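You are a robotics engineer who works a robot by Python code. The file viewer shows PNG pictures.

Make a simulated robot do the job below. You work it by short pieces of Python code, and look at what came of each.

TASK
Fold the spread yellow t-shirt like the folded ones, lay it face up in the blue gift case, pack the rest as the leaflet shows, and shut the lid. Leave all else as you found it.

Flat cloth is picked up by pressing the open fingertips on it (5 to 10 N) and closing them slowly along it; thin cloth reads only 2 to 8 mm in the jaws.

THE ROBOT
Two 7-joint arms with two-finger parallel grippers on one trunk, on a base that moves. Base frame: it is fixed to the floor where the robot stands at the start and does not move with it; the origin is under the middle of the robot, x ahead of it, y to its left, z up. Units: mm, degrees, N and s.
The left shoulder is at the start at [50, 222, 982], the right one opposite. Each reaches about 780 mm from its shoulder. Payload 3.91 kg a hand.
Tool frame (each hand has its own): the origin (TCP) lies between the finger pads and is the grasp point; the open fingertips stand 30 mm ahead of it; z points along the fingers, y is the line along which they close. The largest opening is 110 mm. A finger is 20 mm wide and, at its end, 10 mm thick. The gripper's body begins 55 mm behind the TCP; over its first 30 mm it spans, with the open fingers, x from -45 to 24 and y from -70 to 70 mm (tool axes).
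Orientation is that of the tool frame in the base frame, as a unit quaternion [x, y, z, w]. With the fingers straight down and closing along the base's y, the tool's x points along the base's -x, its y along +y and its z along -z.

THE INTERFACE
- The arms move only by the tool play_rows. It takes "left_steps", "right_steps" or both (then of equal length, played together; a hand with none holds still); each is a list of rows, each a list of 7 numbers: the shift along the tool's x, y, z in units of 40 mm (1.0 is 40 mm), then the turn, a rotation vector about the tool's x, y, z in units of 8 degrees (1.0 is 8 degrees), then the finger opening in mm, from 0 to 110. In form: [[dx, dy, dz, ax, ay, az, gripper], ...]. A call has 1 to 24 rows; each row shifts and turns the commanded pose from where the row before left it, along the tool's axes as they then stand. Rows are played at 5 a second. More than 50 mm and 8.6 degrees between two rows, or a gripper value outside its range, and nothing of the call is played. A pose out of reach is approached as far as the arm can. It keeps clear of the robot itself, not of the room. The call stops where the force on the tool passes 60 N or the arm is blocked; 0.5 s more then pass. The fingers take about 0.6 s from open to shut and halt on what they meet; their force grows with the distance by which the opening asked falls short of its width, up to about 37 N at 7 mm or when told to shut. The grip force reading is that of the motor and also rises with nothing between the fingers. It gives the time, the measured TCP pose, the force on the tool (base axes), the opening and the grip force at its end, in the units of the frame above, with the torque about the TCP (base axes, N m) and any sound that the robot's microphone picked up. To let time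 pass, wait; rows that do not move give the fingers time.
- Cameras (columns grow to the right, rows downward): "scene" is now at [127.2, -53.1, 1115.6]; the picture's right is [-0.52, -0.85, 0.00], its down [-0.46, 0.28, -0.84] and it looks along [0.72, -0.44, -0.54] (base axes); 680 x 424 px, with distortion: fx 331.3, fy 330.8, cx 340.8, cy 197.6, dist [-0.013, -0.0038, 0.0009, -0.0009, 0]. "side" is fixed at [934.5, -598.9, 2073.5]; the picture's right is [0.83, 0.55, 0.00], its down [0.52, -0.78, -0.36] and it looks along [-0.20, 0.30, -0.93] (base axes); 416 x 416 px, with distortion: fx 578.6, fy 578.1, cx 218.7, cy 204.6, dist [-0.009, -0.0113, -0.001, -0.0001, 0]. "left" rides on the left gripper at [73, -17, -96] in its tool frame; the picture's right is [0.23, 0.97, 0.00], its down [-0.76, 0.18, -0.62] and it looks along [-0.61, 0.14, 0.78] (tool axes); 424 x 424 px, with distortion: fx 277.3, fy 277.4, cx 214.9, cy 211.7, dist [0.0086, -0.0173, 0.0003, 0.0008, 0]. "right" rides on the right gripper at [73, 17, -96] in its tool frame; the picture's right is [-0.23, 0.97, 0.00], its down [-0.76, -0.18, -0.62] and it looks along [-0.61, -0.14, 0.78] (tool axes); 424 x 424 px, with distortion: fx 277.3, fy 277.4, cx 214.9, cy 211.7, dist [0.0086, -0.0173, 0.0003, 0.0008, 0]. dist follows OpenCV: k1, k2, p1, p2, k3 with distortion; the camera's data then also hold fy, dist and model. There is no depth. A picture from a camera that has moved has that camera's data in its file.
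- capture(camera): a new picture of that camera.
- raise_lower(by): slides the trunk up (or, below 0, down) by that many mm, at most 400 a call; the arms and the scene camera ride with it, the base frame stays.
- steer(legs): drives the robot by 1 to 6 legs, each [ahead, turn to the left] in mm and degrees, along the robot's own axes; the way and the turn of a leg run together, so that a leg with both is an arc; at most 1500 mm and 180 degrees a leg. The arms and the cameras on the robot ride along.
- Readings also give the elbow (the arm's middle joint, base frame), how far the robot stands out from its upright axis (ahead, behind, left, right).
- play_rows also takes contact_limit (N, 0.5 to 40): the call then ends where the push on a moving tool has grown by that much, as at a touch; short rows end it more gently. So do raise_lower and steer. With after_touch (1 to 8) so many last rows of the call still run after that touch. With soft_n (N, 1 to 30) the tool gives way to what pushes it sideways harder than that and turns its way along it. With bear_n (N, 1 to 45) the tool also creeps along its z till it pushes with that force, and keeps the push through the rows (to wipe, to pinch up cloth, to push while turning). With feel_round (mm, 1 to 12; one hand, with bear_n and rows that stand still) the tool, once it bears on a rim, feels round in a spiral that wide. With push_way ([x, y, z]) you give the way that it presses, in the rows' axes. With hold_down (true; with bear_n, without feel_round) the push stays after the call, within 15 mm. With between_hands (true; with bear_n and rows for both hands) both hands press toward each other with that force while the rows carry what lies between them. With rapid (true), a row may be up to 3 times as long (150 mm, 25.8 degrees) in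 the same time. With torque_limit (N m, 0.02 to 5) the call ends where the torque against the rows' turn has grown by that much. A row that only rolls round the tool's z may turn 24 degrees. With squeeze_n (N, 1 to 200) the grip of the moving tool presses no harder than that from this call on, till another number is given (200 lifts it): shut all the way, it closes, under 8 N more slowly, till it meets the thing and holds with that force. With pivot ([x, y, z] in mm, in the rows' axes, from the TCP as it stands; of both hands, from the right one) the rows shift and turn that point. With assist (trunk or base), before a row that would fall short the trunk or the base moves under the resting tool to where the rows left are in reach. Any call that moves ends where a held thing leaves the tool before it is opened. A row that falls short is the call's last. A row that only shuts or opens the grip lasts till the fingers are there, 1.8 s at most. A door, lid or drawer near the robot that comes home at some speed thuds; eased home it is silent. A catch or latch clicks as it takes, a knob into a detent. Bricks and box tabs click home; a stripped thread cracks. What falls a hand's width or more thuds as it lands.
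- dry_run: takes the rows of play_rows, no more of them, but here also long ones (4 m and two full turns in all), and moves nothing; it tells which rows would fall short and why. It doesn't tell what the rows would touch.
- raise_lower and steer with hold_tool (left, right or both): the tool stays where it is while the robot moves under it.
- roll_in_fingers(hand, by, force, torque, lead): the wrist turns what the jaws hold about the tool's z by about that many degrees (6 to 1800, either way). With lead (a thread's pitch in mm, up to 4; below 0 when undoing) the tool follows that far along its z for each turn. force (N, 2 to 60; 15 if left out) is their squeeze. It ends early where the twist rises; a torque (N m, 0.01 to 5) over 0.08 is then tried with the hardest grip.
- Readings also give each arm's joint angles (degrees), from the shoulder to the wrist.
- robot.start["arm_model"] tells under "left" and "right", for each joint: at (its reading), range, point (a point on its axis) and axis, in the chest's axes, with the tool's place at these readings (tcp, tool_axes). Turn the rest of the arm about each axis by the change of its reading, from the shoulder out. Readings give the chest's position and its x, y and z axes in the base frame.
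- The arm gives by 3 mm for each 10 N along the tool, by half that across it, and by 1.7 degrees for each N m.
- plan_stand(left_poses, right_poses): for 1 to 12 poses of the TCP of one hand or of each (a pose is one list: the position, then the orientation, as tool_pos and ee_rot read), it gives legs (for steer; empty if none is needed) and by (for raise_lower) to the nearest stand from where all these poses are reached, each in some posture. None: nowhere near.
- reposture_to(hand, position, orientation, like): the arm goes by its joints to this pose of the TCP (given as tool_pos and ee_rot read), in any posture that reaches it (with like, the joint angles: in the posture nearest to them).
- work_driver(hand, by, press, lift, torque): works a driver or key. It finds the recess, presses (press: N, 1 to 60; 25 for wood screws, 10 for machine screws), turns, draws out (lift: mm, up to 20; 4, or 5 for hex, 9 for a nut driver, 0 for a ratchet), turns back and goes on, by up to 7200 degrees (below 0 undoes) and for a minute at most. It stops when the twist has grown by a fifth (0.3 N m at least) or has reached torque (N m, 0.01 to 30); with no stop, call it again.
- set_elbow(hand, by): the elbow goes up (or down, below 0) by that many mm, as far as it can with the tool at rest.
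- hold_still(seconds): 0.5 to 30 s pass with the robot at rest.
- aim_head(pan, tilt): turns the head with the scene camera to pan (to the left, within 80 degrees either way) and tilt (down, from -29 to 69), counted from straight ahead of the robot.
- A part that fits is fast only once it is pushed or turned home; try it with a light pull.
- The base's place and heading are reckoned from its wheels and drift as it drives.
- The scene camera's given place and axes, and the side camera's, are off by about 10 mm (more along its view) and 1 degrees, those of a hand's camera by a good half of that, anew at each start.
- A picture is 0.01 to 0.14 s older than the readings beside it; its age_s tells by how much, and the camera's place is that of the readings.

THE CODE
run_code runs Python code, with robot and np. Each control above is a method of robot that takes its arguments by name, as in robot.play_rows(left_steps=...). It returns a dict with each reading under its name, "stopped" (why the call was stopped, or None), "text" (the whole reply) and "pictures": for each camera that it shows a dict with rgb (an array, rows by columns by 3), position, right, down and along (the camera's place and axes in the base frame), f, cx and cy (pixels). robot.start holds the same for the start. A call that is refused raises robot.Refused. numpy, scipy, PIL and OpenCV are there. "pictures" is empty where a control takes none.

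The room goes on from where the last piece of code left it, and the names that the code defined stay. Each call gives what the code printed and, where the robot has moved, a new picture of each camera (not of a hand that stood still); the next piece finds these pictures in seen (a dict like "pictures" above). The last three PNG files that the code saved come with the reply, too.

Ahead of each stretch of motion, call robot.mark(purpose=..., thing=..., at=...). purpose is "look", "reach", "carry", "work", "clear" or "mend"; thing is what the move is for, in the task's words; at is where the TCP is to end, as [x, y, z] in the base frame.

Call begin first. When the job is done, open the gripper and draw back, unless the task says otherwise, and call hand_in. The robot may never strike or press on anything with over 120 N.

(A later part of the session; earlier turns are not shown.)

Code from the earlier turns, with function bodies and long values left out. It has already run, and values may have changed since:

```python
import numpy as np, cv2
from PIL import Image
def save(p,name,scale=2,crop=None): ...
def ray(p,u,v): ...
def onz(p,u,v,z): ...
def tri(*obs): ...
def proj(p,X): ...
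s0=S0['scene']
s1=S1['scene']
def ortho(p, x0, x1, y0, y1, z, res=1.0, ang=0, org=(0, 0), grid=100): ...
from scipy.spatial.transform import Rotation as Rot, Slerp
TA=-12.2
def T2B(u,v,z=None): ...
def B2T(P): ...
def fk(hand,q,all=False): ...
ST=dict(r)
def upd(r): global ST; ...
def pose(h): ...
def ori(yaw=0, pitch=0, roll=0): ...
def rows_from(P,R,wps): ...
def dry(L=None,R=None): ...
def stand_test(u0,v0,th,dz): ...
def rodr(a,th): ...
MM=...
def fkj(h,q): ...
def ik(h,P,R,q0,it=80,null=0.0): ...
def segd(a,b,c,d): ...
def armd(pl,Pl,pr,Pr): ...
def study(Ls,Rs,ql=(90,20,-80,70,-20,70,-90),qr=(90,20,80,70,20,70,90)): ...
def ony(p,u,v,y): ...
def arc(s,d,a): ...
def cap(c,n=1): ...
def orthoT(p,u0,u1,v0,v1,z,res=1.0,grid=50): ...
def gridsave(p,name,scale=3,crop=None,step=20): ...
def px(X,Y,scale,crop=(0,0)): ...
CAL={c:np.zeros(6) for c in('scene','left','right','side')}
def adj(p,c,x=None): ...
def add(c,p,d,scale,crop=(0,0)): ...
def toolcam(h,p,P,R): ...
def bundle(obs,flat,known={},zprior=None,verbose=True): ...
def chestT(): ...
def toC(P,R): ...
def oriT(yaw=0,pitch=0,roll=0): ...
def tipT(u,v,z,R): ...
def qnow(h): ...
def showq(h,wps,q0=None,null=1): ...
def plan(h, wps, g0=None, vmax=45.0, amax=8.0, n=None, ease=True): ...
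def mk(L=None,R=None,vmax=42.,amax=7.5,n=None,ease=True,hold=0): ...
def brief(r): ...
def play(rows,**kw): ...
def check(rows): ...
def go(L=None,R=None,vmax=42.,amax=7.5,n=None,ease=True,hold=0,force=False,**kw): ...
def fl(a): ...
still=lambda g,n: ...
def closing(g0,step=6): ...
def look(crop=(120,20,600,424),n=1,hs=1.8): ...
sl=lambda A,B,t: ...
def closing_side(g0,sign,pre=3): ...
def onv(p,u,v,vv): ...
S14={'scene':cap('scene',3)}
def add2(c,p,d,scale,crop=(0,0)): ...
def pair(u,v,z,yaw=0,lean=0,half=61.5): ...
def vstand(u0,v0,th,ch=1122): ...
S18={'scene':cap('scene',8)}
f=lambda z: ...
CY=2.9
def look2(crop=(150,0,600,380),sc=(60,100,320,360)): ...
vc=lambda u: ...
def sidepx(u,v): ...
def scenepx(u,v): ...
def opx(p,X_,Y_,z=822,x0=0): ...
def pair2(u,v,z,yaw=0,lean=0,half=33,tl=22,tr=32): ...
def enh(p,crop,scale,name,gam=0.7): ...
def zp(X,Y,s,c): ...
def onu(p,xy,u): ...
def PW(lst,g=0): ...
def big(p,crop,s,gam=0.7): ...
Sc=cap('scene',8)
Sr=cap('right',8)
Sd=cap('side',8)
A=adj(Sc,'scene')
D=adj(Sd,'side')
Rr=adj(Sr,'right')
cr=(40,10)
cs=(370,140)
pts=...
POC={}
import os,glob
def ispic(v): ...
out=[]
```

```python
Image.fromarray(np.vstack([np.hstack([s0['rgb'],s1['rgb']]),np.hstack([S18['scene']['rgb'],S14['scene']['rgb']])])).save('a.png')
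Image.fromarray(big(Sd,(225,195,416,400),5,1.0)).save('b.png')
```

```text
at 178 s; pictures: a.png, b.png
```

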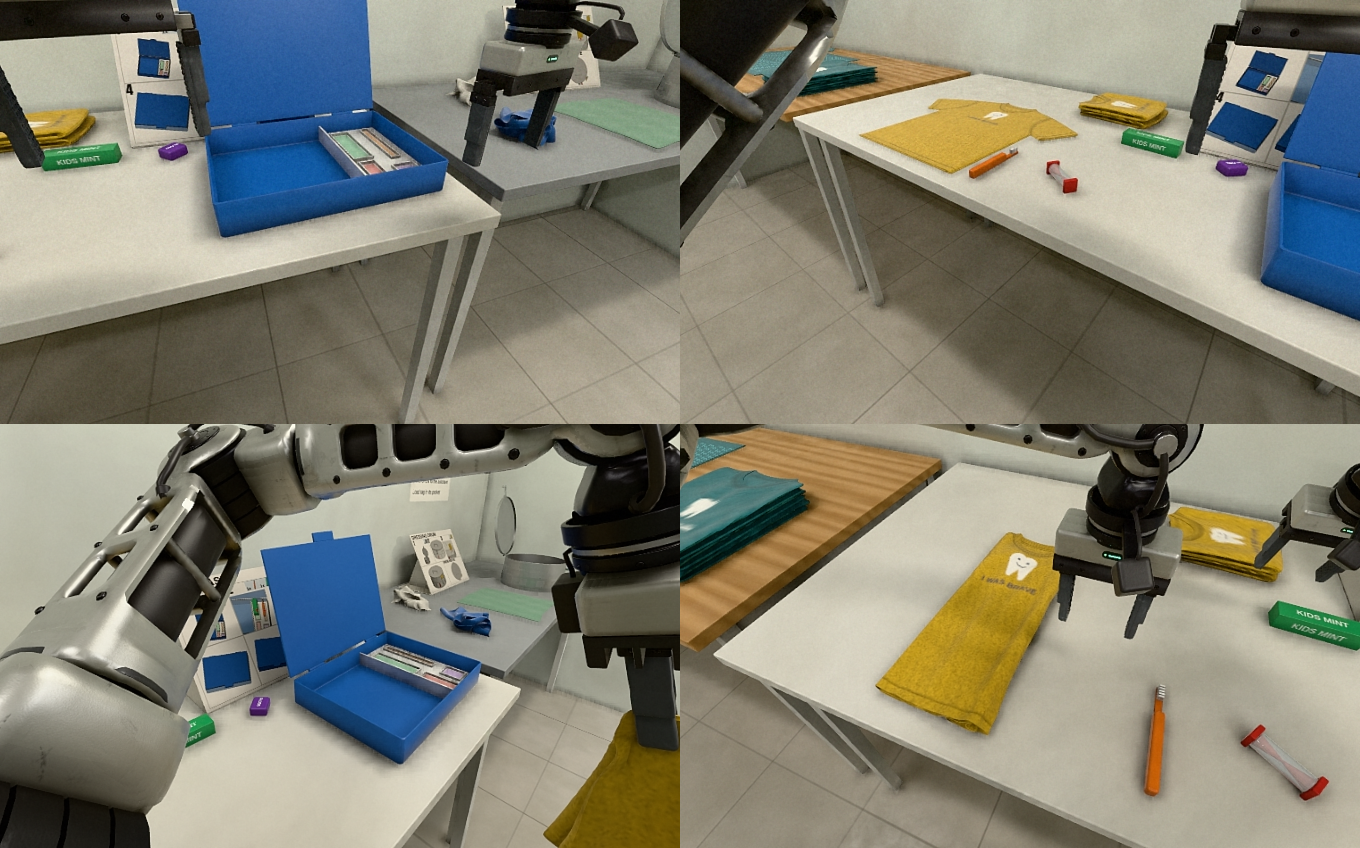

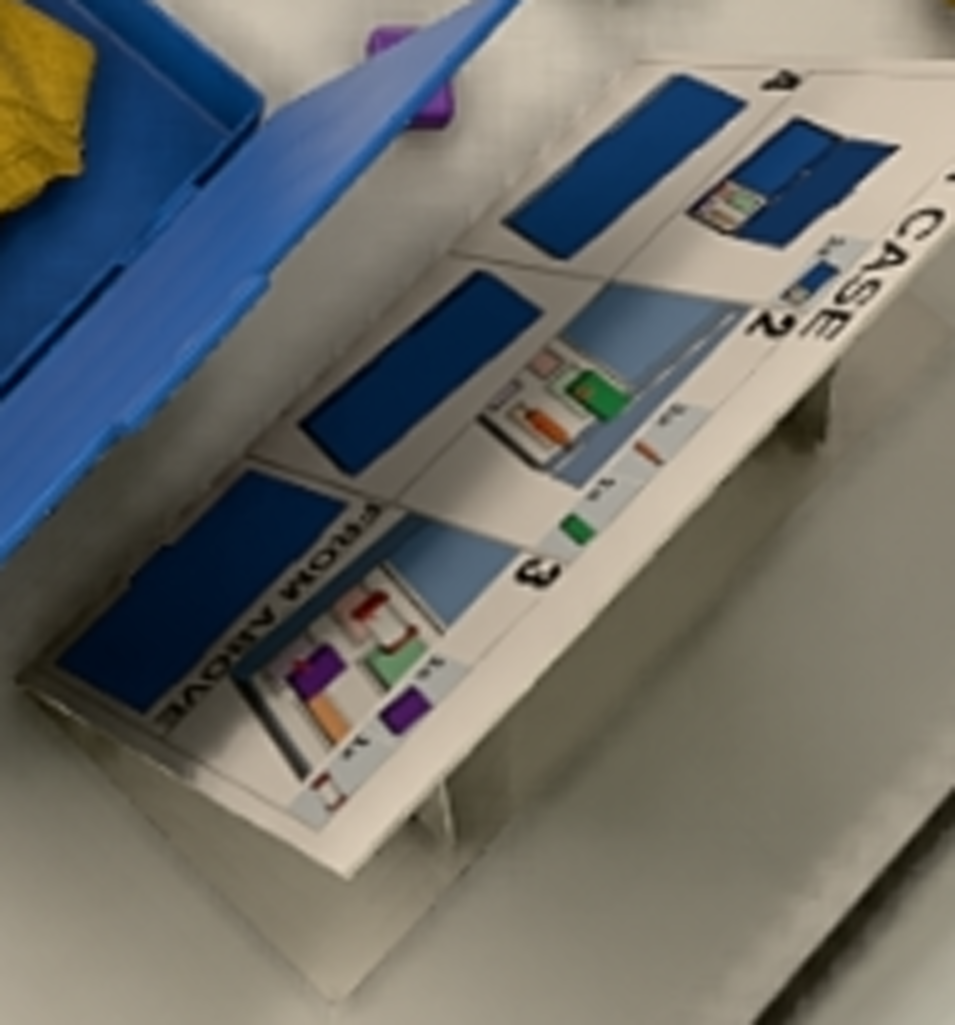

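```python
def tp(u,v,z,yaw,pitch=0,roll=0):
    R=oriT(yaw,pitch,roll);return tipT(u,v,z,R),R
def lean_to(yaw,az,ang):
    # hand with given yaw, fingers leaning by ang toward azimuth az (T frame)
    ax=Rot.from_euler('z',TA+az,degrees=True).apply([0,-1,0])
    return Rot.from_rotvec(ax*np.radians(ang))*oriT(yaw)
def seq(st,wps,q0,h='left',nsub=6,show=True):
    q=np.array(q0,float);prev=None;worst=0
    for nm,P,R in wps:
        if prev is not None:
            for t in np.linspace(0,1,nsub+1)[1:-1]:
                q,e,_=ik(h,*st(prev[0]+(P-prev[0])*t,sl(prev[1],R,t)),q,null=1);worst=max(worst,e)
        q,e,pts=ik(h,*st(P,R),q,null=1);prev=(P,R)
        if show: print('  %-10s'%nm,q.round().astype(int),'err',round(e,1),'path',round(worst,1));worst=0
    return q
for (u0,v0,th) in((-212.8,331.7,-8.6),(-212.8,331.7,-18)):
    st=vstand(u0,v0,th);print(u0,v0,th)
    seq(st,[('now',*pose('left')),('mid',*tp(170,720,920,140)),('brushPick',*tp(112,908,803,180)),('mid',*tp(200,500,930,182)),('brushPlace',*tp(275,104,826,183)),
     ('mid',*tp(280,450,930,140)),('pastePick',*tp(404,690,808,90)),('mid',*tp(270,450,930,45)),('pastePlace',*tp(286,167,828,3)),
     ('flossPick',*tp(387,519,806,35)),('flossPlace',*tp(148,102,826,3)),('timerPick',*tp(141,766,806,55)),('timerPlace',*tp(155,162,826,3))],qnow('left'))
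```

```text
-212.8 331.7 -8.6
  now        [ 99  52 -97 110 -84  85 -15] err 0.0 path 0
  mid        [ 61  96 -60 115 -87  90 -12] err 0.0 path 0.0
  brushPick  [ 17 109 -62  88 -65  50 -15] err 0.0 path 0.0
  mid        [-43 135  38 118 -67  64  63] err 0.0 path 0.0
  brushPlace [-66 147  58  79 -67  56  90] err 386.9 path 302.2
  mid        [-56 147  48  96 -63  67  15] err 0.0 path 317.7
  pastePick  [-66 144  24  48 -37  60 -91] err 115.7 path 48.2
  mid        [-56 146  47  99 -63  67 -78] err 0.0 path 45.9
  pastePlace [-66 147  56  80 -66  57 -97] err 323.6 path 263.7
  flossPick  [ -66  147   38   64  -53   57 -117] err 110.1 path 272.3
  flossPlace [-66 147  61  98 -77  54 -67] err 352.5 path 284.1
  timerPick  [   4  108  -40  111  -83   51 -105] err 0.0 path 231.6
  timerPlace [  86   -7 -100   77  -92   80  -84] err 0.0 path 0.0
-212.8 331.7 -18
  now        [ 97  68 -94 118 -85  88 -12] err 0.0 path 0
  mid        [ 38 121 -54 120 -74  69 -18] err 0.0 path 0.0
  brushPick  [ 25 117 -84  89 -50  41 -27] err 0.0 path 0.0
  mid        [ 84  74 -77 127 -87  97  73] err 0.0 path 0.0
  brushPlace [ 83 -13 -95  37 -91  82  71] err 0.0 path 0.0
  mid        [100  58 -97 106 -85  90  26] err 0.0 path 0.0
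  pastePick  [ 75  63 -86  57 -91  79 -79] err 0.0 path 0.0
  mid        [100  59 -97 108 -85  90 -68] err 0.0 path 0.0
  pastePlace [  85    3  -98   58  -90   81 -104] err 0.0 path 0.0
  flossPick  [  79   53  -91   74  -94   79 -106] err 0.0 path 0.0
  flossPlace [  86   -7 -100   72  -91   80  -80] err 0.0 path 0.0
  timerPick  [  33  117  -75  115  -82   47 -108] err 0.0 path 0.0
  timerPlace [  87    5 -101   88  -92   78  -76] err 0.0 path 0.0
at 178 s; pictures: none, as the robot has not moved
```

```python
def dr(h,wps):
    rows=rows_from(*pose(h),[(w[0],w[1],30.) for w in wps])
    try:
        d=robot.dry_run(**{h+'_steps':rows});print('  ',d['text'][:600]);return d
    except robot.Refused as e: print('  refused',e)
def lt(u,v,z,yaw,az=0,ang=0):
    R=lean_to(yaw,az,ang);return tipT(u,v,z,R),R
print('brush vertical 180');dr('left',[lt(170,720,920,140),lt(112,908,803,180),lt(200,500,930,182),lt(275,104,880,183),lt(275,104,826,183)])
for ang in(10,18):
    print('brush lean',ang);dr('left',[lt(170,720,920,140),lt(112,908,803,180,0,ang),lt(200,500,930,182,0,ang),lt(275,104,880,183,3,ang),lt(275,104,826,183,3,ang)])
    print('brush yaw0 lean',ang);dr('left',[lt(170,720,920,50),lt(112,908,803,0,0,ang),lt(200,500,930,2,0,ang),lt(275,104,880,3,3,ang),lt(275,104,826,3,3,ang)])
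print('paste');dr('left',[lt(404,690,880,90),lt(404,690,808,90),lt(270,450,930,45),lt(286,167,880,3),lt(286,167,828,3)])
print('floss');dr('left',[lt(387,519,880,35),lt(387,519,806,35),lt(270,450,930,20),lt(148,102,880,3),lt(148,102,826,3)])
print('timer');dr('left',[lt(141,766,880,55),lt(141,766,806,55),lt(170,450,930,20),lt(155,162,880,3),lt(155,162,826,3)]);
```

```text
brush vertical 180
   left hand would fall short: row 4, 5 (row 4: the arm would meet the other arm; short by 120.0 mm and 0.0 degrees; no clear posture reaches the last pose from here; it does with the base 200.0 mm ahead and 0.0 to the left; with assist the robot looks for a place from which the rows are in reach)
brush lean 10
   left hand would fall short: row 4, 5 (row 4: the arm would meet the other arm; short by 126.0 mm and 0.0 degrees; no clear posture reaches the last pose from here; it does with the base 200.0 mm ahead and 0.0 to the left; with assist the robot looks for a place from which the rows are in reach)
brush yaw0 lean 10
   left hand would fall short: row 2, 3, 4, 5 (row 2: joint 7 at its end (1 is at the shoulder); short by 47.0 mm and 10.0 degrees; no clear posture reaches the last pose from here; it does with the base 200.0 mm ahead and 0.0 to the left; with assist the robot looks for a place from which the rows are in reach)
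brush lean 18
   left hand would fall short: row 4, 5 (row 4: the arm would meet the other arm; short by 126.0 mm and 0.0 degrees; no clear posture reaches the last pose from here; it does with the base 100.0 mm ahead and 0.0 to the left; it does with the tool turned by [-5.0, -30.0, 0.0] degrees about the base axes; with assist the robot looks for a place from which the rows are in reach)
brush yaw0 lean 18
   left hand would fall short: row 2, 3, 4, 5 (row 2: joint 7 at its end (1 is at the shoulder); short by 51.0 mm and 12.0 degrees; no clear posture reaches the last pose from here; it does with the base 100.0 mm ahead and 0.0 to the left; it does with the tool turned by [-5.0, -30.0, 0.0] degrees about the base axes; with assist the robot looks for a place from which the rows are in reach)
paste
   left hand would fall short: row 4, 5 (row 4: the arm would meet the other arm; short by 46.0 mm and 7.0 degrees; the last pose is in reach with the trunk moved by 100.0 mm; with assist the robot looks for a place from which the rows are in reach)
floss
   left hand would fall short: row 4, 5 (row 4: the arm would meet the other arm; short by 124.0 mm and 5.0 degrees; the last pose is in reach with the trunk moved by 50.0 mm; with assist the robot looks for a place from which the rows are in reach)
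timer
   left hand would fall short: row 4, 5 (row 4: the arm would meet the other arm; short by 46.0 mm and 3.0 degrees; the last pose is in reach with the trunk moved by 100.0 mm; with assist the robot looks for a place from which the rows are in reach)
at 178 s; pictures: scene, side
```

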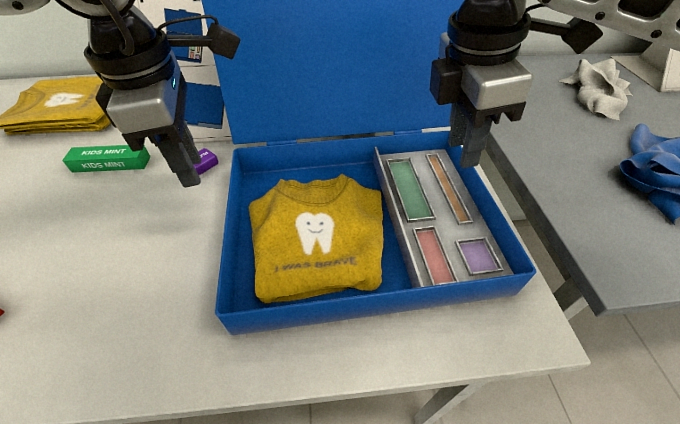

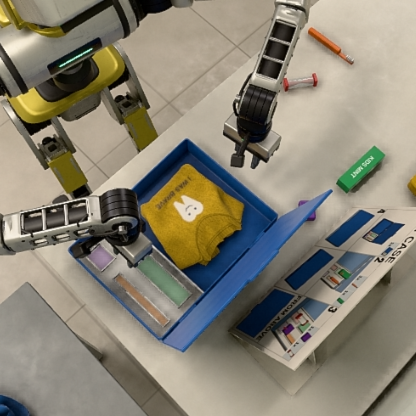

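```python
RP=lt(170,-110,990,90)
def dr2(wl,wr=None):
    wr=wr or [RP]
    wr=list(wr)+[wr[-1]]*(len(wl)-len(wr))
    a=rows_from(*pose('left'),[(w[0],w[1],30.) for w in wl]);b=rows_from(*pose('right'),[(w[0],w[1],30.) for w in wr])
    try:
        d=robot.dry_run(left_steps=a,right_steps=b);print('  ',d['text'][:500]);return d
    except robot.Refused as e: print('  refused',e)
for ang in(0,10,18,26):
    print('brush lean',ang);dr2([lt(170,720,920,140),lt(112,908,803,180,0,ang),lt(200,500,930,182,0,ang),lt(275,104,880,183,3,ang),lt(275,104,826,183,3,ang)])
print('paste');dr2([lt(404,690,880,90),lt(404,690,808,90),lt(270,450,930,45),lt(286,167,880,3),lt(286,167,828,3)])
print('floss');dr2([lt(387,519,880,35),lt(387,519,806,35),lt(270,450,930,20),lt(148,102,880,3),lt(148,102,826,3)])
print('timer');dr2([lt(141,766,880,55),lt(141,766,806,55),lt(170,450,930,20),lt(155,162,880,3),lt(155,162,826,3)]);
```

```text
brush lean 0
   left hand would fall short: row 4, 5 (row 4: joint 2 at its end (1 is at the shoulder); short by 21.0 mm and 0.0 degrees; no clear posture reaches the last pose from here; it does with the base 200.0 mm ahead and 0.0 to the left; with assist the robot looks for a place from which the rows are in reach)
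brush lean 10
   left hand would fall short: row 4, 5 (row 4: joint 2 at its end (1 is at the shoulder); short by 3.0 mm and 0.0 degrees; no clear posture reaches the last pose from here; it does with the base 200.0 mm ahead and 0.0 to the left; with assist the robot looks for a place from which the rows are in reach)
brush lean 18
   every row is in reach
brush lean 26
   every row is in reach
paste
   every row is in reach
floss
   every row is in reach
timer
   every row is in reach
at 178 s; pictures: scene, side
```

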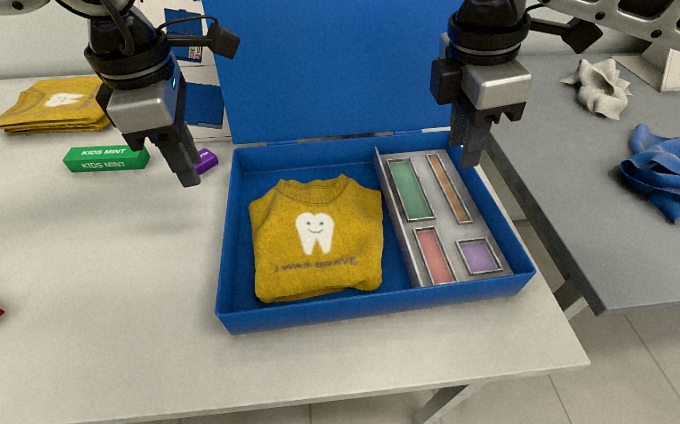

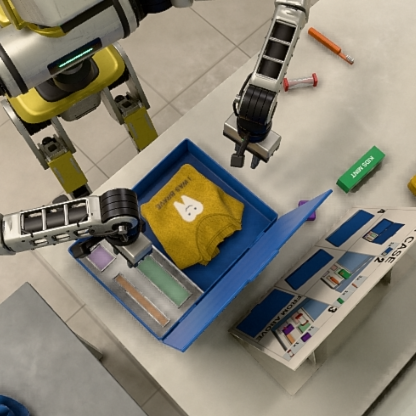

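```python
Rq=oriT(90+CY,0)
R_=[(tipT(210,235,905,Rq),Rq,80),(tipT(203,283,860,Rq),Rq,96),(tipT(203,284,817,Rq),Rq,96)]
robot.mark(purpose='mend',thing='yellow t-shirt',at=list(map(float,R_[-1][0])))
r=go(None,R_,vmax=30,hold=2)
print(ST.keys())
```

```text
dry: every row is in reach
t 180.6 stopped: None
  left tipT [235.8 469.8 925.1] F [1.3, -0.9, 0.2] w 29.7 gf 0.1 q [113.0, 51.0, -114.0, 110.0, -77.0, 77.0, -16.0]
  right tipT [202.5 284.6 818.3] F [-0.2, 1.1, 4.0] w 96.0 gf 0.1 q [78.0, 11.0, -90.0, 89.0, 78.0, -87.0, -23.0]
   ["right joints allow a turn about the tool's z of: [210.0, -150.0]"]
dict_keys(['stopped', 'text', 't', 'left_tool_pos', 'left_ee_rot', 'left_force', 'left_wrist_torque', 'left_width', 'left_gripper_force', 'left_joint angles', 'left_elbow', 'right_tool_pos', 'right_ee_rot', 'right_force', 'right_wrist_torque', 'right_width', 'right_gripper_force', 'right_joint angles', 'right_elbow', 'trunk travel left (down, up)', 'robot x, y, heading', 'stands out', 'chest position', 'chest axes', 'head pan, tilt', 'pictures', "left joints allow a turn about the tool's z of", "right joints allow a turn about the tool's z of", 'left_mean force', 'right_mean force'])
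at 181 s; pictures: scene, right, side
```

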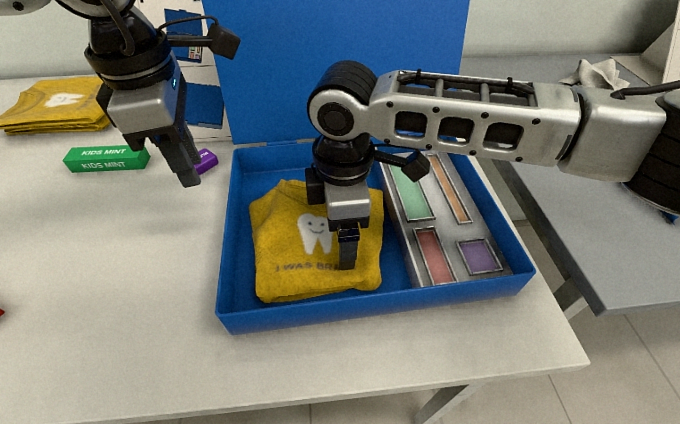

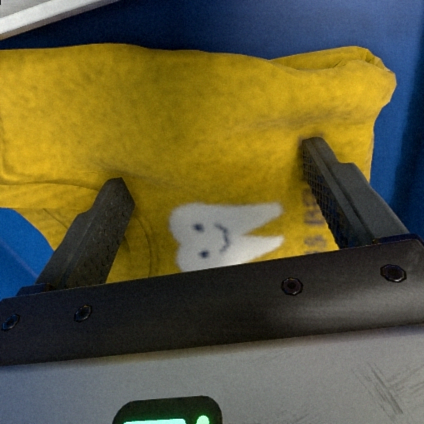

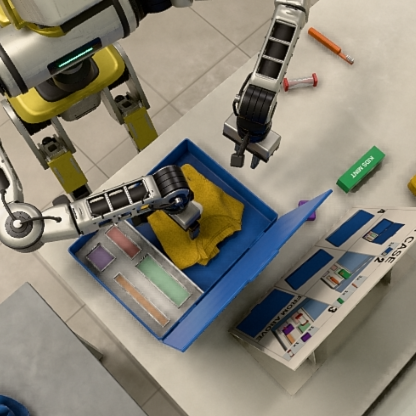

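```python
R_=[(tipT(207,259,817.5,Rq),Rq,96)]
r=go(None,R_,n=5,hold=1)
Sc=cap('scene',6);Sr=cap('right',4);Sd=cap('side',6)
enh(Sc,(215,145,425,315),4.5,'a.png')
A=adj(Sc,'scene');D=adj(Sd,'side');Rr=adj(Sr,'right')
Image.fromarray(np.vstack([np.hstack([orthoT(p,85,340,190,440,z,0.6) for p in(A,D,Rr)]) for z in(815,)])).save('c.png')
```

```text
dry: every row is in reach
t 182.2 stopped: None
  left tipT [235.8 469.9 925. ] F [1.3, -1.0, 0.1] w 29.7 gf 0.0 q [113.0, 51.0, -114.0, 110.0, -77.0, 77.0, -16.0]
  right tipT [206.7 259.4 817.5] F [0.6, 2.1, 2.4] w 96.0 gf 0.0 q [78.0, 15.0, -90.0, 91.0, 78.0, -87.0, -26.0]
   ["right joints allow a turn about the tool's z of: [210.0, -140.0]"]
at 182 s; pictures: scene, right, side, a.png, c.png
```

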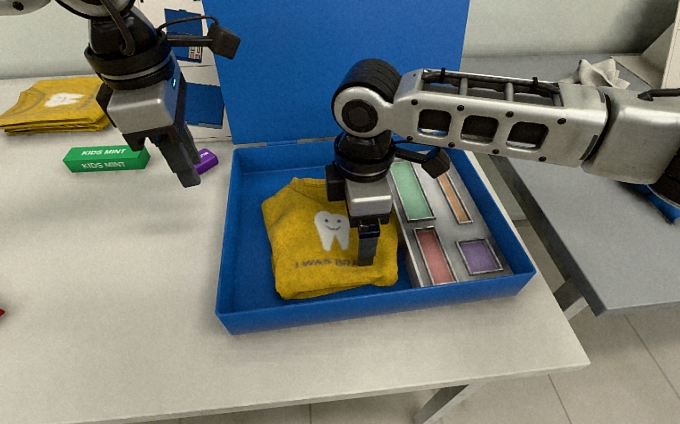

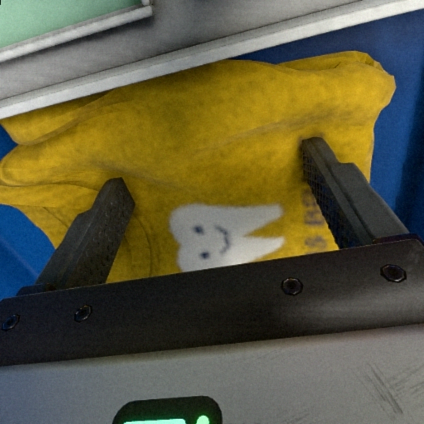

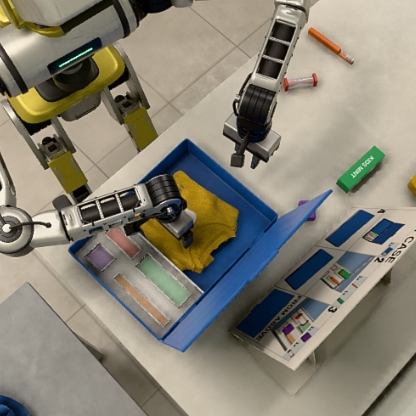

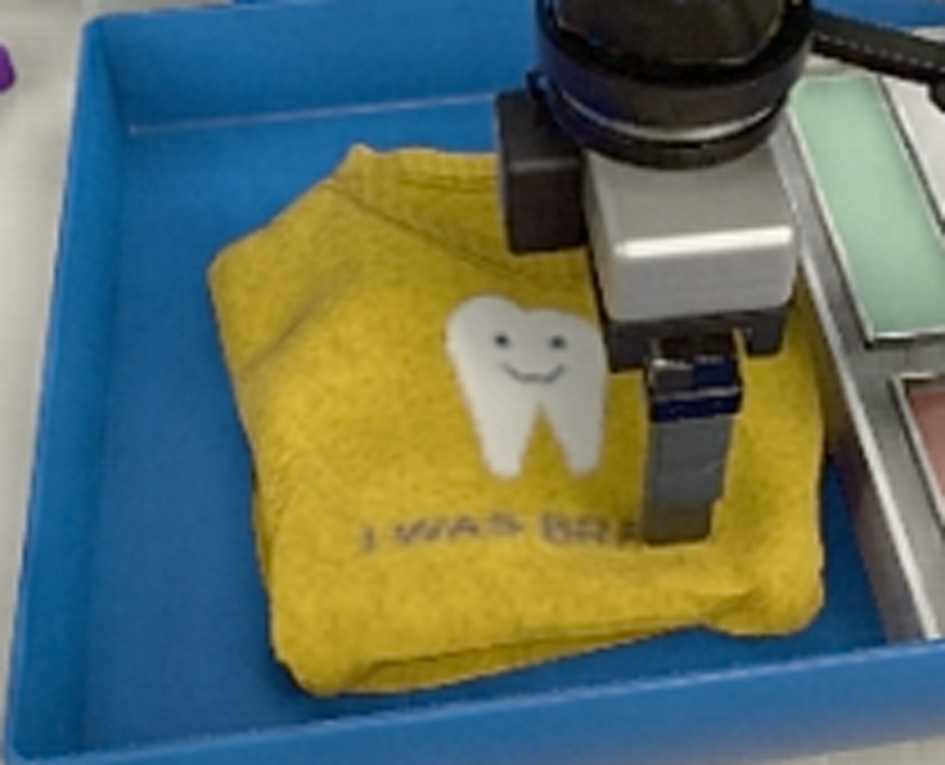

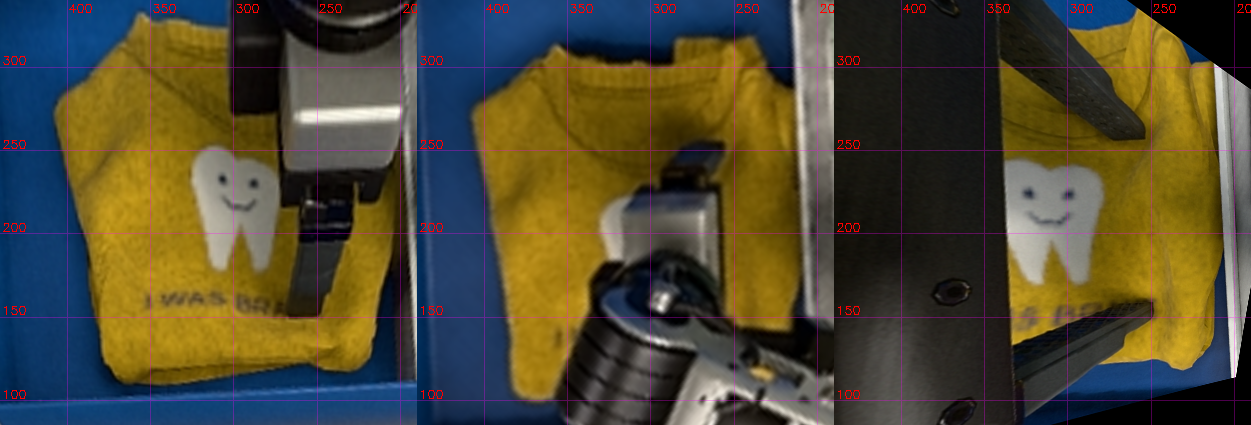

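```python
def W(p,g): return (p[0],p[1],float(g))
R_=[(tipT(207,259,875,Rq),Rq,96),W(lt(195,120,965,90),70),W(lt(170,-110,990,90),50)]
L=[W(lt(170,720,925,140,0,9),36),W(lt(92,908,868,180,0,19),36)]
robot.mark(purpose='reach',thing='toothbrush',at=list(map(float,L[-1][0])))
r=go(L,R_,vmax=42,hold=1)
Sc=cap('scene',8);Sr=cap('right',6);Sd=cap('side',8);Sl=cap('left',8)
enh(Sc,(215,145,425,315),4.5,'a.png')
A=adj(Sc,'scene');D=adj(Sd,'side');Rr=adj(Sr,'right');Ll=adj(Sl,'left')
Image.fromarray(np.vstack([np.hstack([orthoT(p,85,340,190,440,z,0.6) for p in(A,D,Rr)]) for z in(815,840)])).save('b.png')
Image.fromarray(big(Sl,(0,0,424,300),3,1.0)).save('c.png')
```

```text
dry: every row is in reach
t 185.5 stopped: None
  left tipT [ 93.7 908.5 869. ] F [1.7, -0.6, 0.3] w 35.7 gf 0.0 q [127.0, 132.0, -107.0, 102.0, -105.0, 88.0, -20.0]
  right tipT [ 171.  -110.4  989.7] F [0.2, 1.5, 1.2] w 49.8 gf 0.0 q [92.0, 66.0, -76.0, 93.0, 92.0, -106.0, -72.0]
   ["left joints allow a turn about the tool's z of: [150.0, -200.0]", "right joints allow a turn about the tool's z of: [240.0, -100.0]"]
at 185 s; pictures: scene, right, left, side, a.png, b.png, c.png
```

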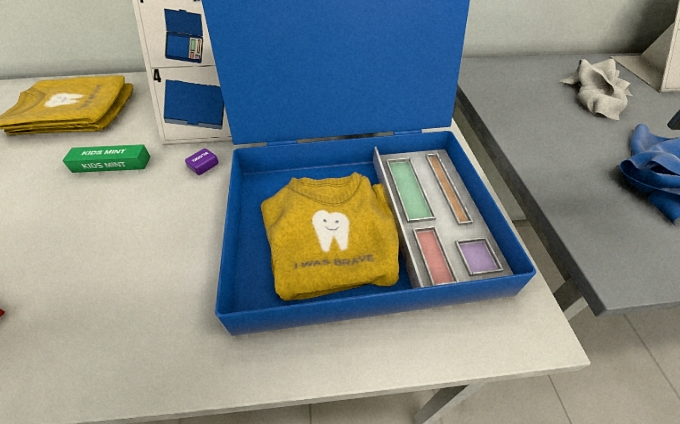

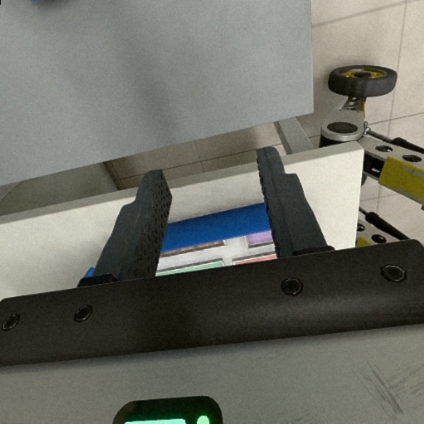

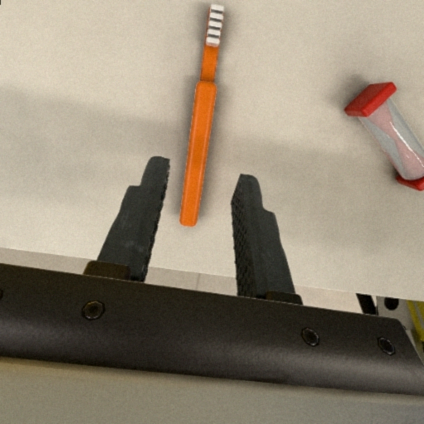

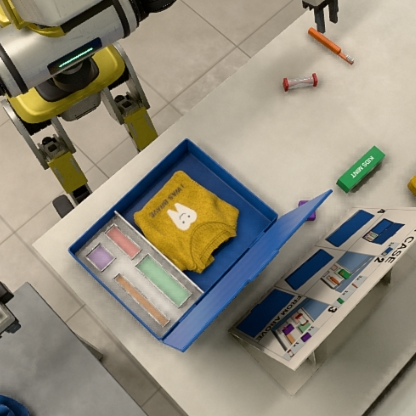

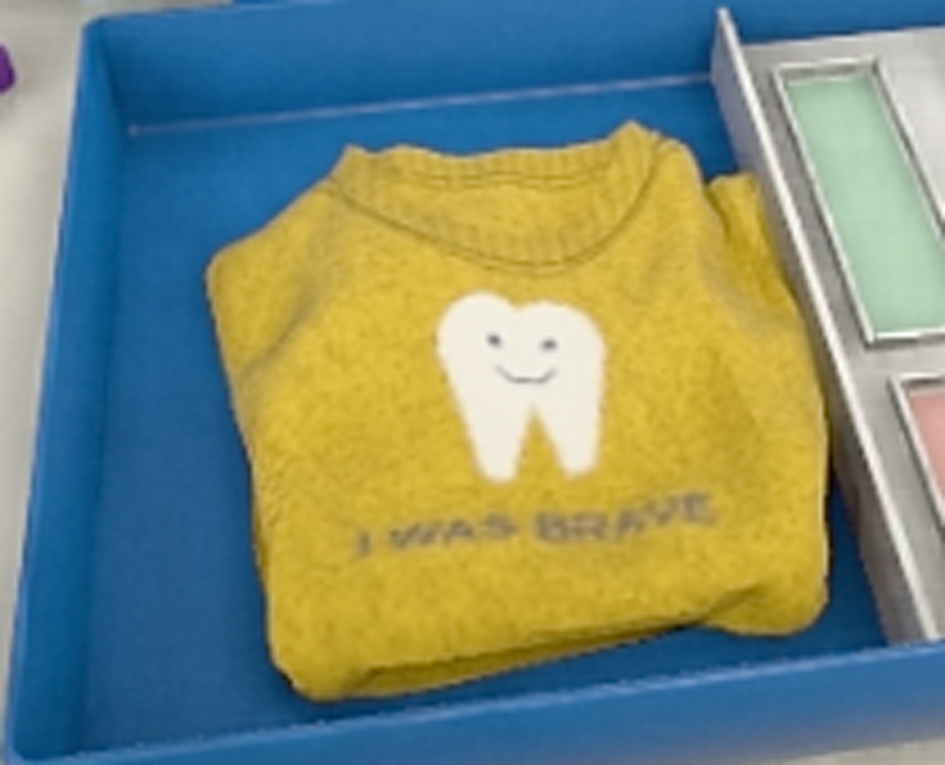

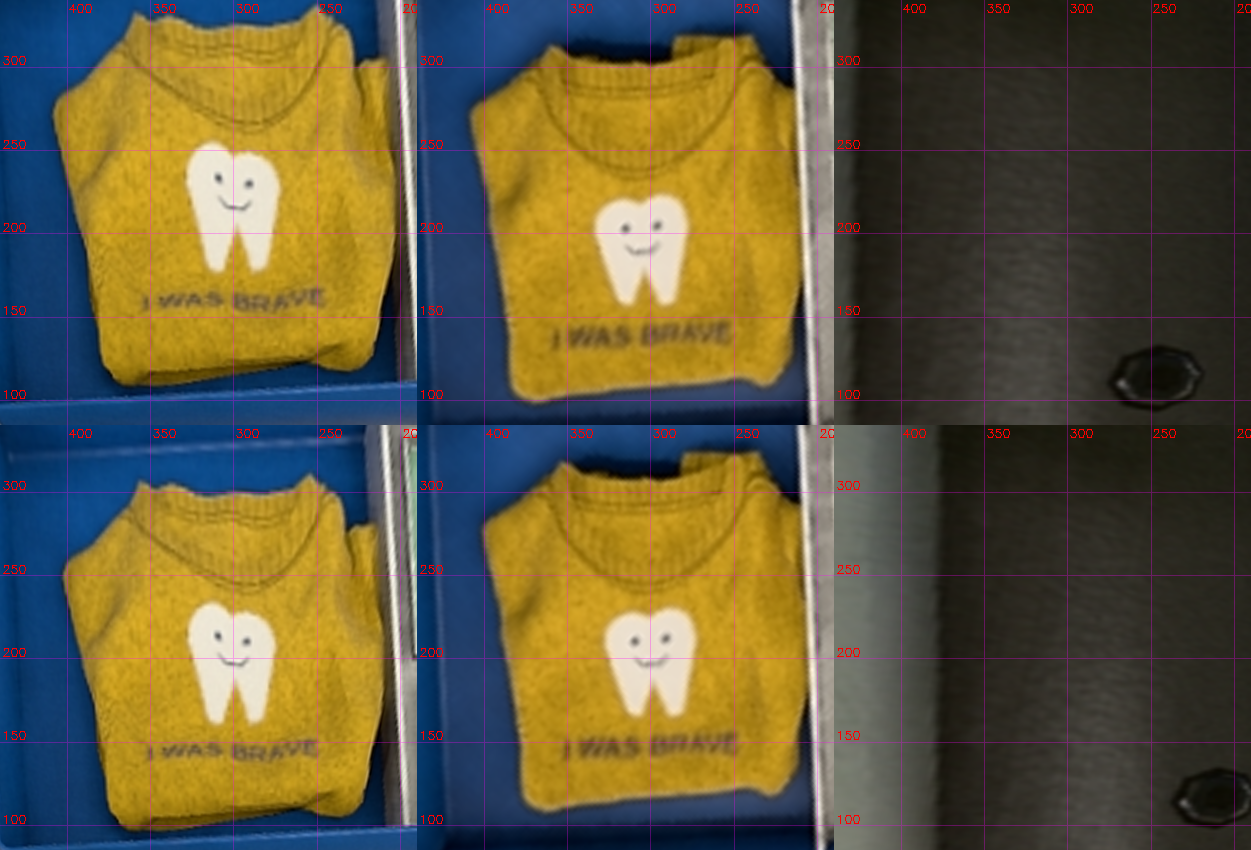

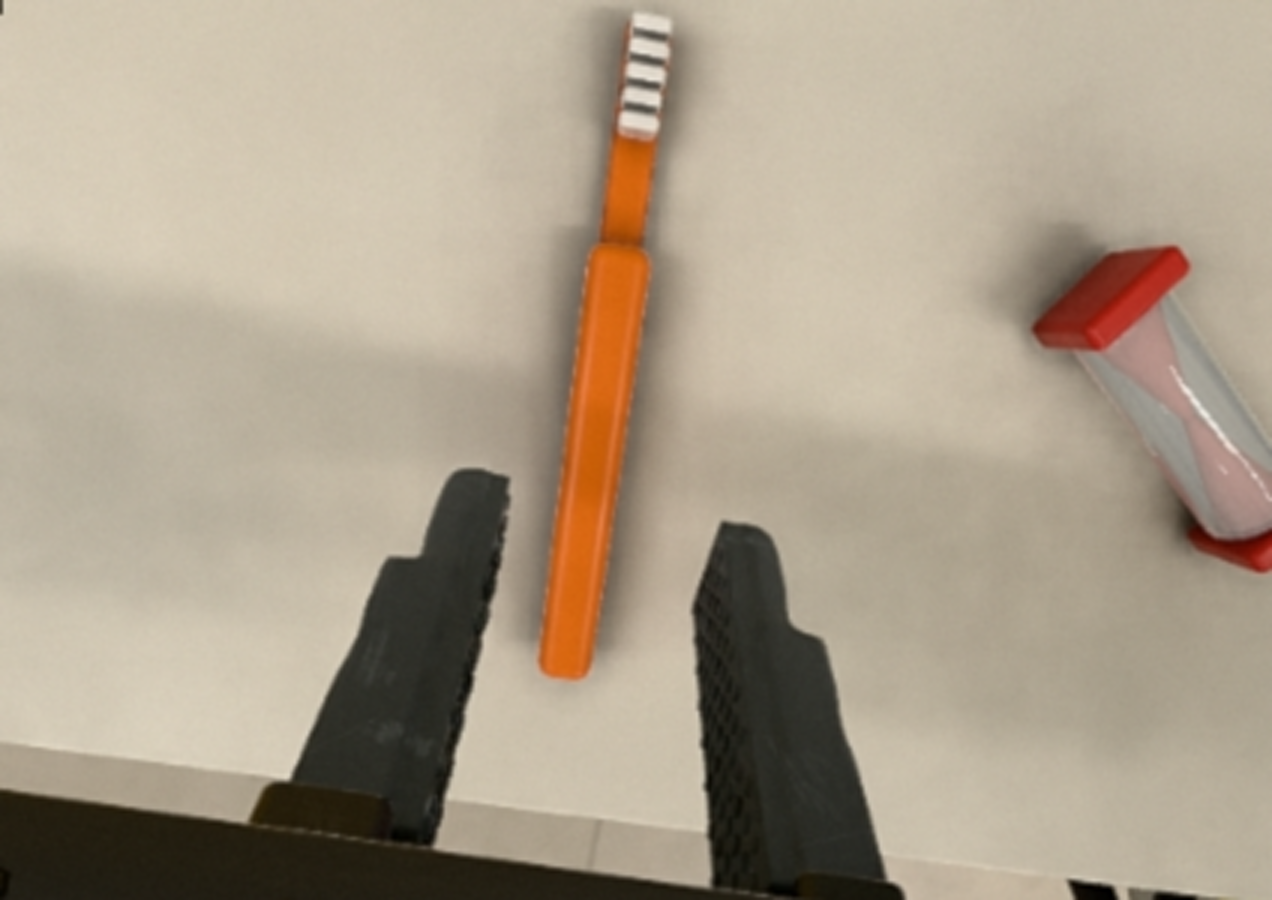

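```python
Image.fromarray(np.hstack([orthoT(p,20,220,720,940,811,0.3,grid=20) for p in(Ll,D)])).save('a.png')
for nm,X,Y in(('tailL',541,668),('tailR',590,672),('tailMid',565,679),('hL',590,252),('hR',648,256),('hMid',620,245),('tip',652,13),('headBase',638,135)):
    print(nm,[B2T(onz(Ll,*zp(X,Y,3,(0,0)),z)).round(1) for z in(805,812,818)])
P,R=pose('left')
print('fingertip inner corners (proj x3):',[(proj(Ll,P+R.apply([x,y,30]))[0]*3+1).round() for x in(10,-10) for y in(-17.85,17.85)])
print('uncal:',[(proj(Sl,P+R.apply([x,y,30]))[0]*3+1).round() for x in(10,-10) for y in(-17.85,17.85)])
```

```text
tailL [array([ 42.1, 915.6, 805. ]), array([ 45.1, 915.7, 812. ]), array([ 47.6, 915.8, 818. ])]
tailR [array([ 43.4, 902.3, 805. ]), array([ 46.3, 902.9, 812. ]), array([ 48.8, 903.4, 818. ])]
tailMid [array([ 40.1, 908.6, 805. ]), array([ 43.1, 909. , 812. ]), array([ 45.7, 909.3, 818. ])]
hL [array([145.6, 921.7, 805. ]), array([145.1, 921.6, 812. ]), array([144.7, 921.6, 818. ])]
hR [array([147.6, 908.6, 805. ]), array([147. , 908.9, 812. ]), array([146.6, 909.3, 818. ])]
hMid [array([148.5, 915.3, 805. ]), array([147.9, 915.5, 812. ]), array([147.4, 915.6, 818. ])]
tip [array([193.4, 917.6, 805. ]), array([191.3, 917.7, 812. ]), array([189.5, 917.7, 818. ])]
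headBase [array([170.8, 915.8, 805. ]), array([169.4, 915.9, 812. ]), array([168.3, 916.1, 818. ])]
fingertip inner corners (proj x3): [array([519., 484.]), array([722., 526.]), array([504., 578.]), array([692., 614.])]
uncal: [array([558., 453.]), array([765., 497.]), array([540., 553.]), array([731., 590.])]
at 185 s; pictures: a.png
```

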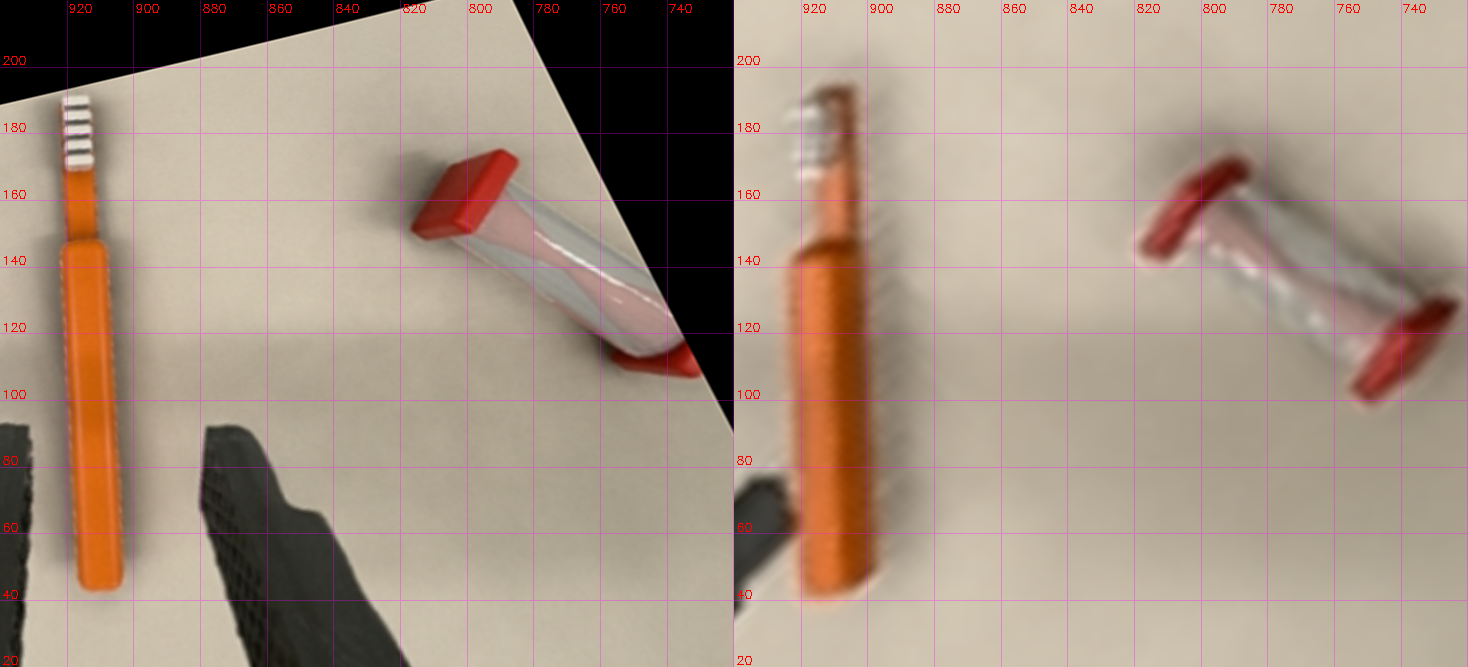

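```python
g=lt(100,912.3,806.8,183.4,3.4,19)
L=[W(lt(97,911.8,835,183.4,3.4,19),32),W(g,30)]
robot.mark(purpose='reach',thing='toothbrush',at=list(map(float,g[0])))
r=go(L,None,vmax=20)
r=play({'left_steps':still(0,1)},squeeze_n=15)
Sl=cap('left',6);Ll=adj(Sl,'left');GB=pose('left')
Image.fromarray(big(Sl,(0,0,424,300),3,1.0)).save('c.png')
```

```text
dry: every row is in reach
t 186.7 stopped: None
  left tipT [100.  912.3 806. ] F [0.9, -0.8, 0.9] w 29.7 gf 0.1 q [129.0, 133.0, -118.0, 99.0, -110.0, 78.0, -18.0]
  right tipT [ 170.9 -110.2  989.8] F [0.1, 1.4, 1.1] w 49.8 gf 0.0 q [92.0, 66.0, -76.0, 93.0, 92.0, -106.0, -72.0]
   ["left joints allow a turn about the tool's z of: [160.0, -200.0]"]
t 187.9 stopped: None
  left tipT [100.1 912.4 807. ] F [1.0, -1.1, 0.2] w 13.2 gf 13.3 q [129.0, 133.0, -118.0, 99.0, -110.0, 78.0, -17.0]
  right tipT [ 170.9 -110.2  989.8] F [0.1, 1.3, 1.2] w 49.8 gf 0.0 q [92.0, 66.0, -76.0, 93.0, 92.0, -106.0, -72.0]
   ["left joints allow a turn about the tool's z of: [160.0, -200.0]"]
at 188 s; pictures: scene, left, side, c.png
```

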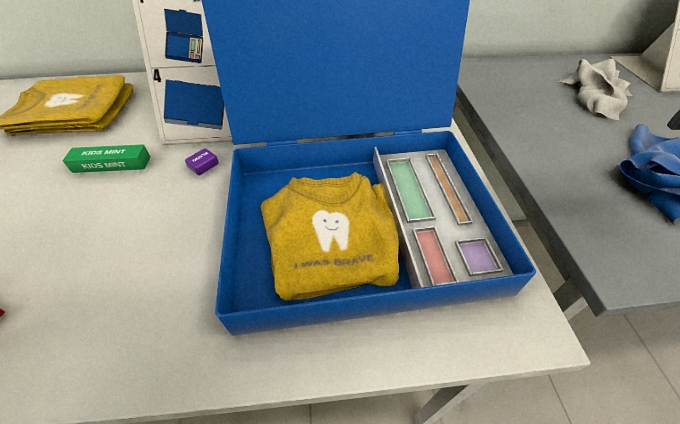

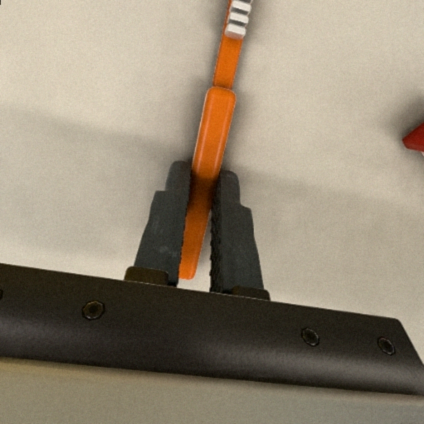

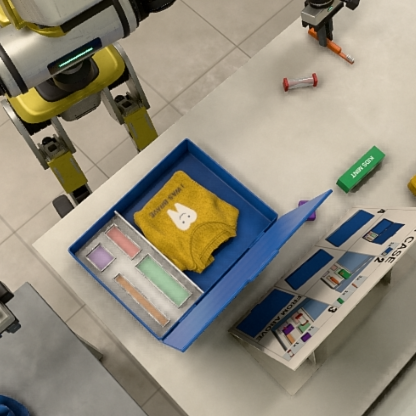

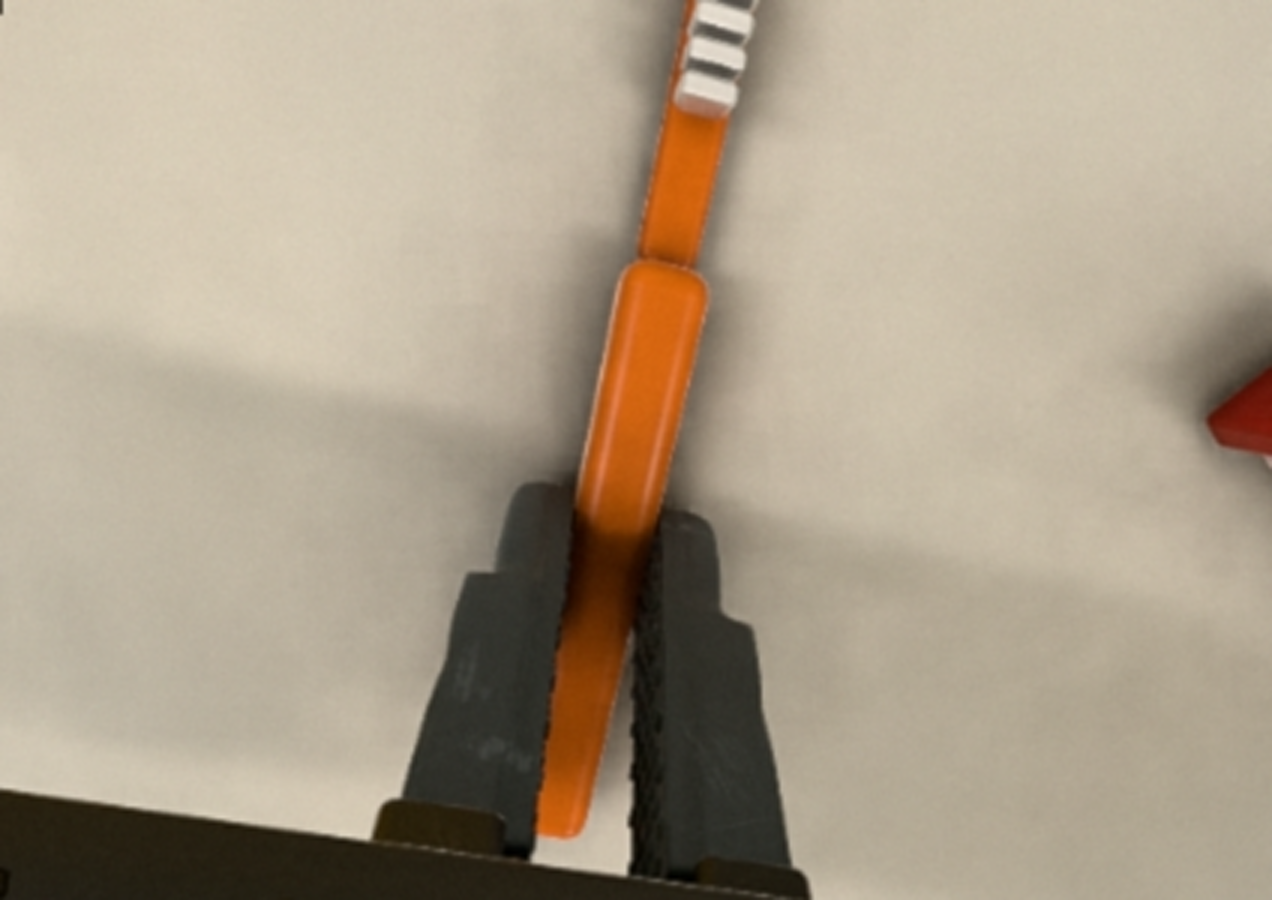

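```python
for nm,X,Y in(('tailMid',560,837),('hMid',665,262),('headBase',705,110)):
    print(nm,[B2T(onz(Ll,*zp(X,Y,3,(0,0)),z)).round(1) for z in(805,812,818)])
pb=lt(265.5,103.2,846,183.1,3.1,19)
L=[W(lt(108,895,870,183.4,3.4,19),0),W(lt(170,640,920,183.3,3.3,19),0),W(lt(235,300,915,183.2,3.2,19),0),W(lt(262,125,890,183.1,3.1,19),0),W(pb,0)]
robot.mark(purpose='carry',thing='toothbrush',at=list(map(float,lt(265.5,103.2,826,183.1,3.1,19)[0])))
r=go(L,None,vmax=44,hold=1)
Sl=cap('left',8);Ll=adj(Sl,'left');Sc=cap('scene',6);A=adj(Sc,'scene')
Image.fromarray(big(Sl,(0,0,424,300),3,1.0)).save('c.png')
Image.fromarray(np.hstack([orthoT(p,190,380,70,200,823.3,0.25,grid=10) for p in(Ll,)])).save('a.png')
```

```text
tailMid [array([ 38.7, 906.2, 805. ]), array([ 43.4, 907.2, 812. ]), array([ 47.4, 908. , 818. ])]
hMid [array([148.7, 916.7, 805. ]), array([148.1, 917.2, 812. ]), array([147.6, 917.6, 818. ])]
headBase [array([170.8, 917. , 805. ]), array([169.2, 917.5, 812. ]), array([167.8, 917.9, 818. ])]
dry: every row is in reach
t 194.0 stopped: None
  left tipT [263.3 103.1 849.1] F [1.7, -1.7, -0.3] w 13.2 gf 12.3 q [92.0, -23.0, -110.0, 50.0, -94.0, 73.0, 87.0]
  right tipT [ 170.8 -110.   990. ] F [-0.3, 0.0, 1.7] w 49.8 gf 0.1 q [92.0, 66.0, -76.0, 93.0, 92.0, -106.0, -72.0]
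   ["left joints allow a turn about the tool's z of: [260.0, -80.0]"]
at 194 s; pictures: scene, left, side, c.png, a.png
```

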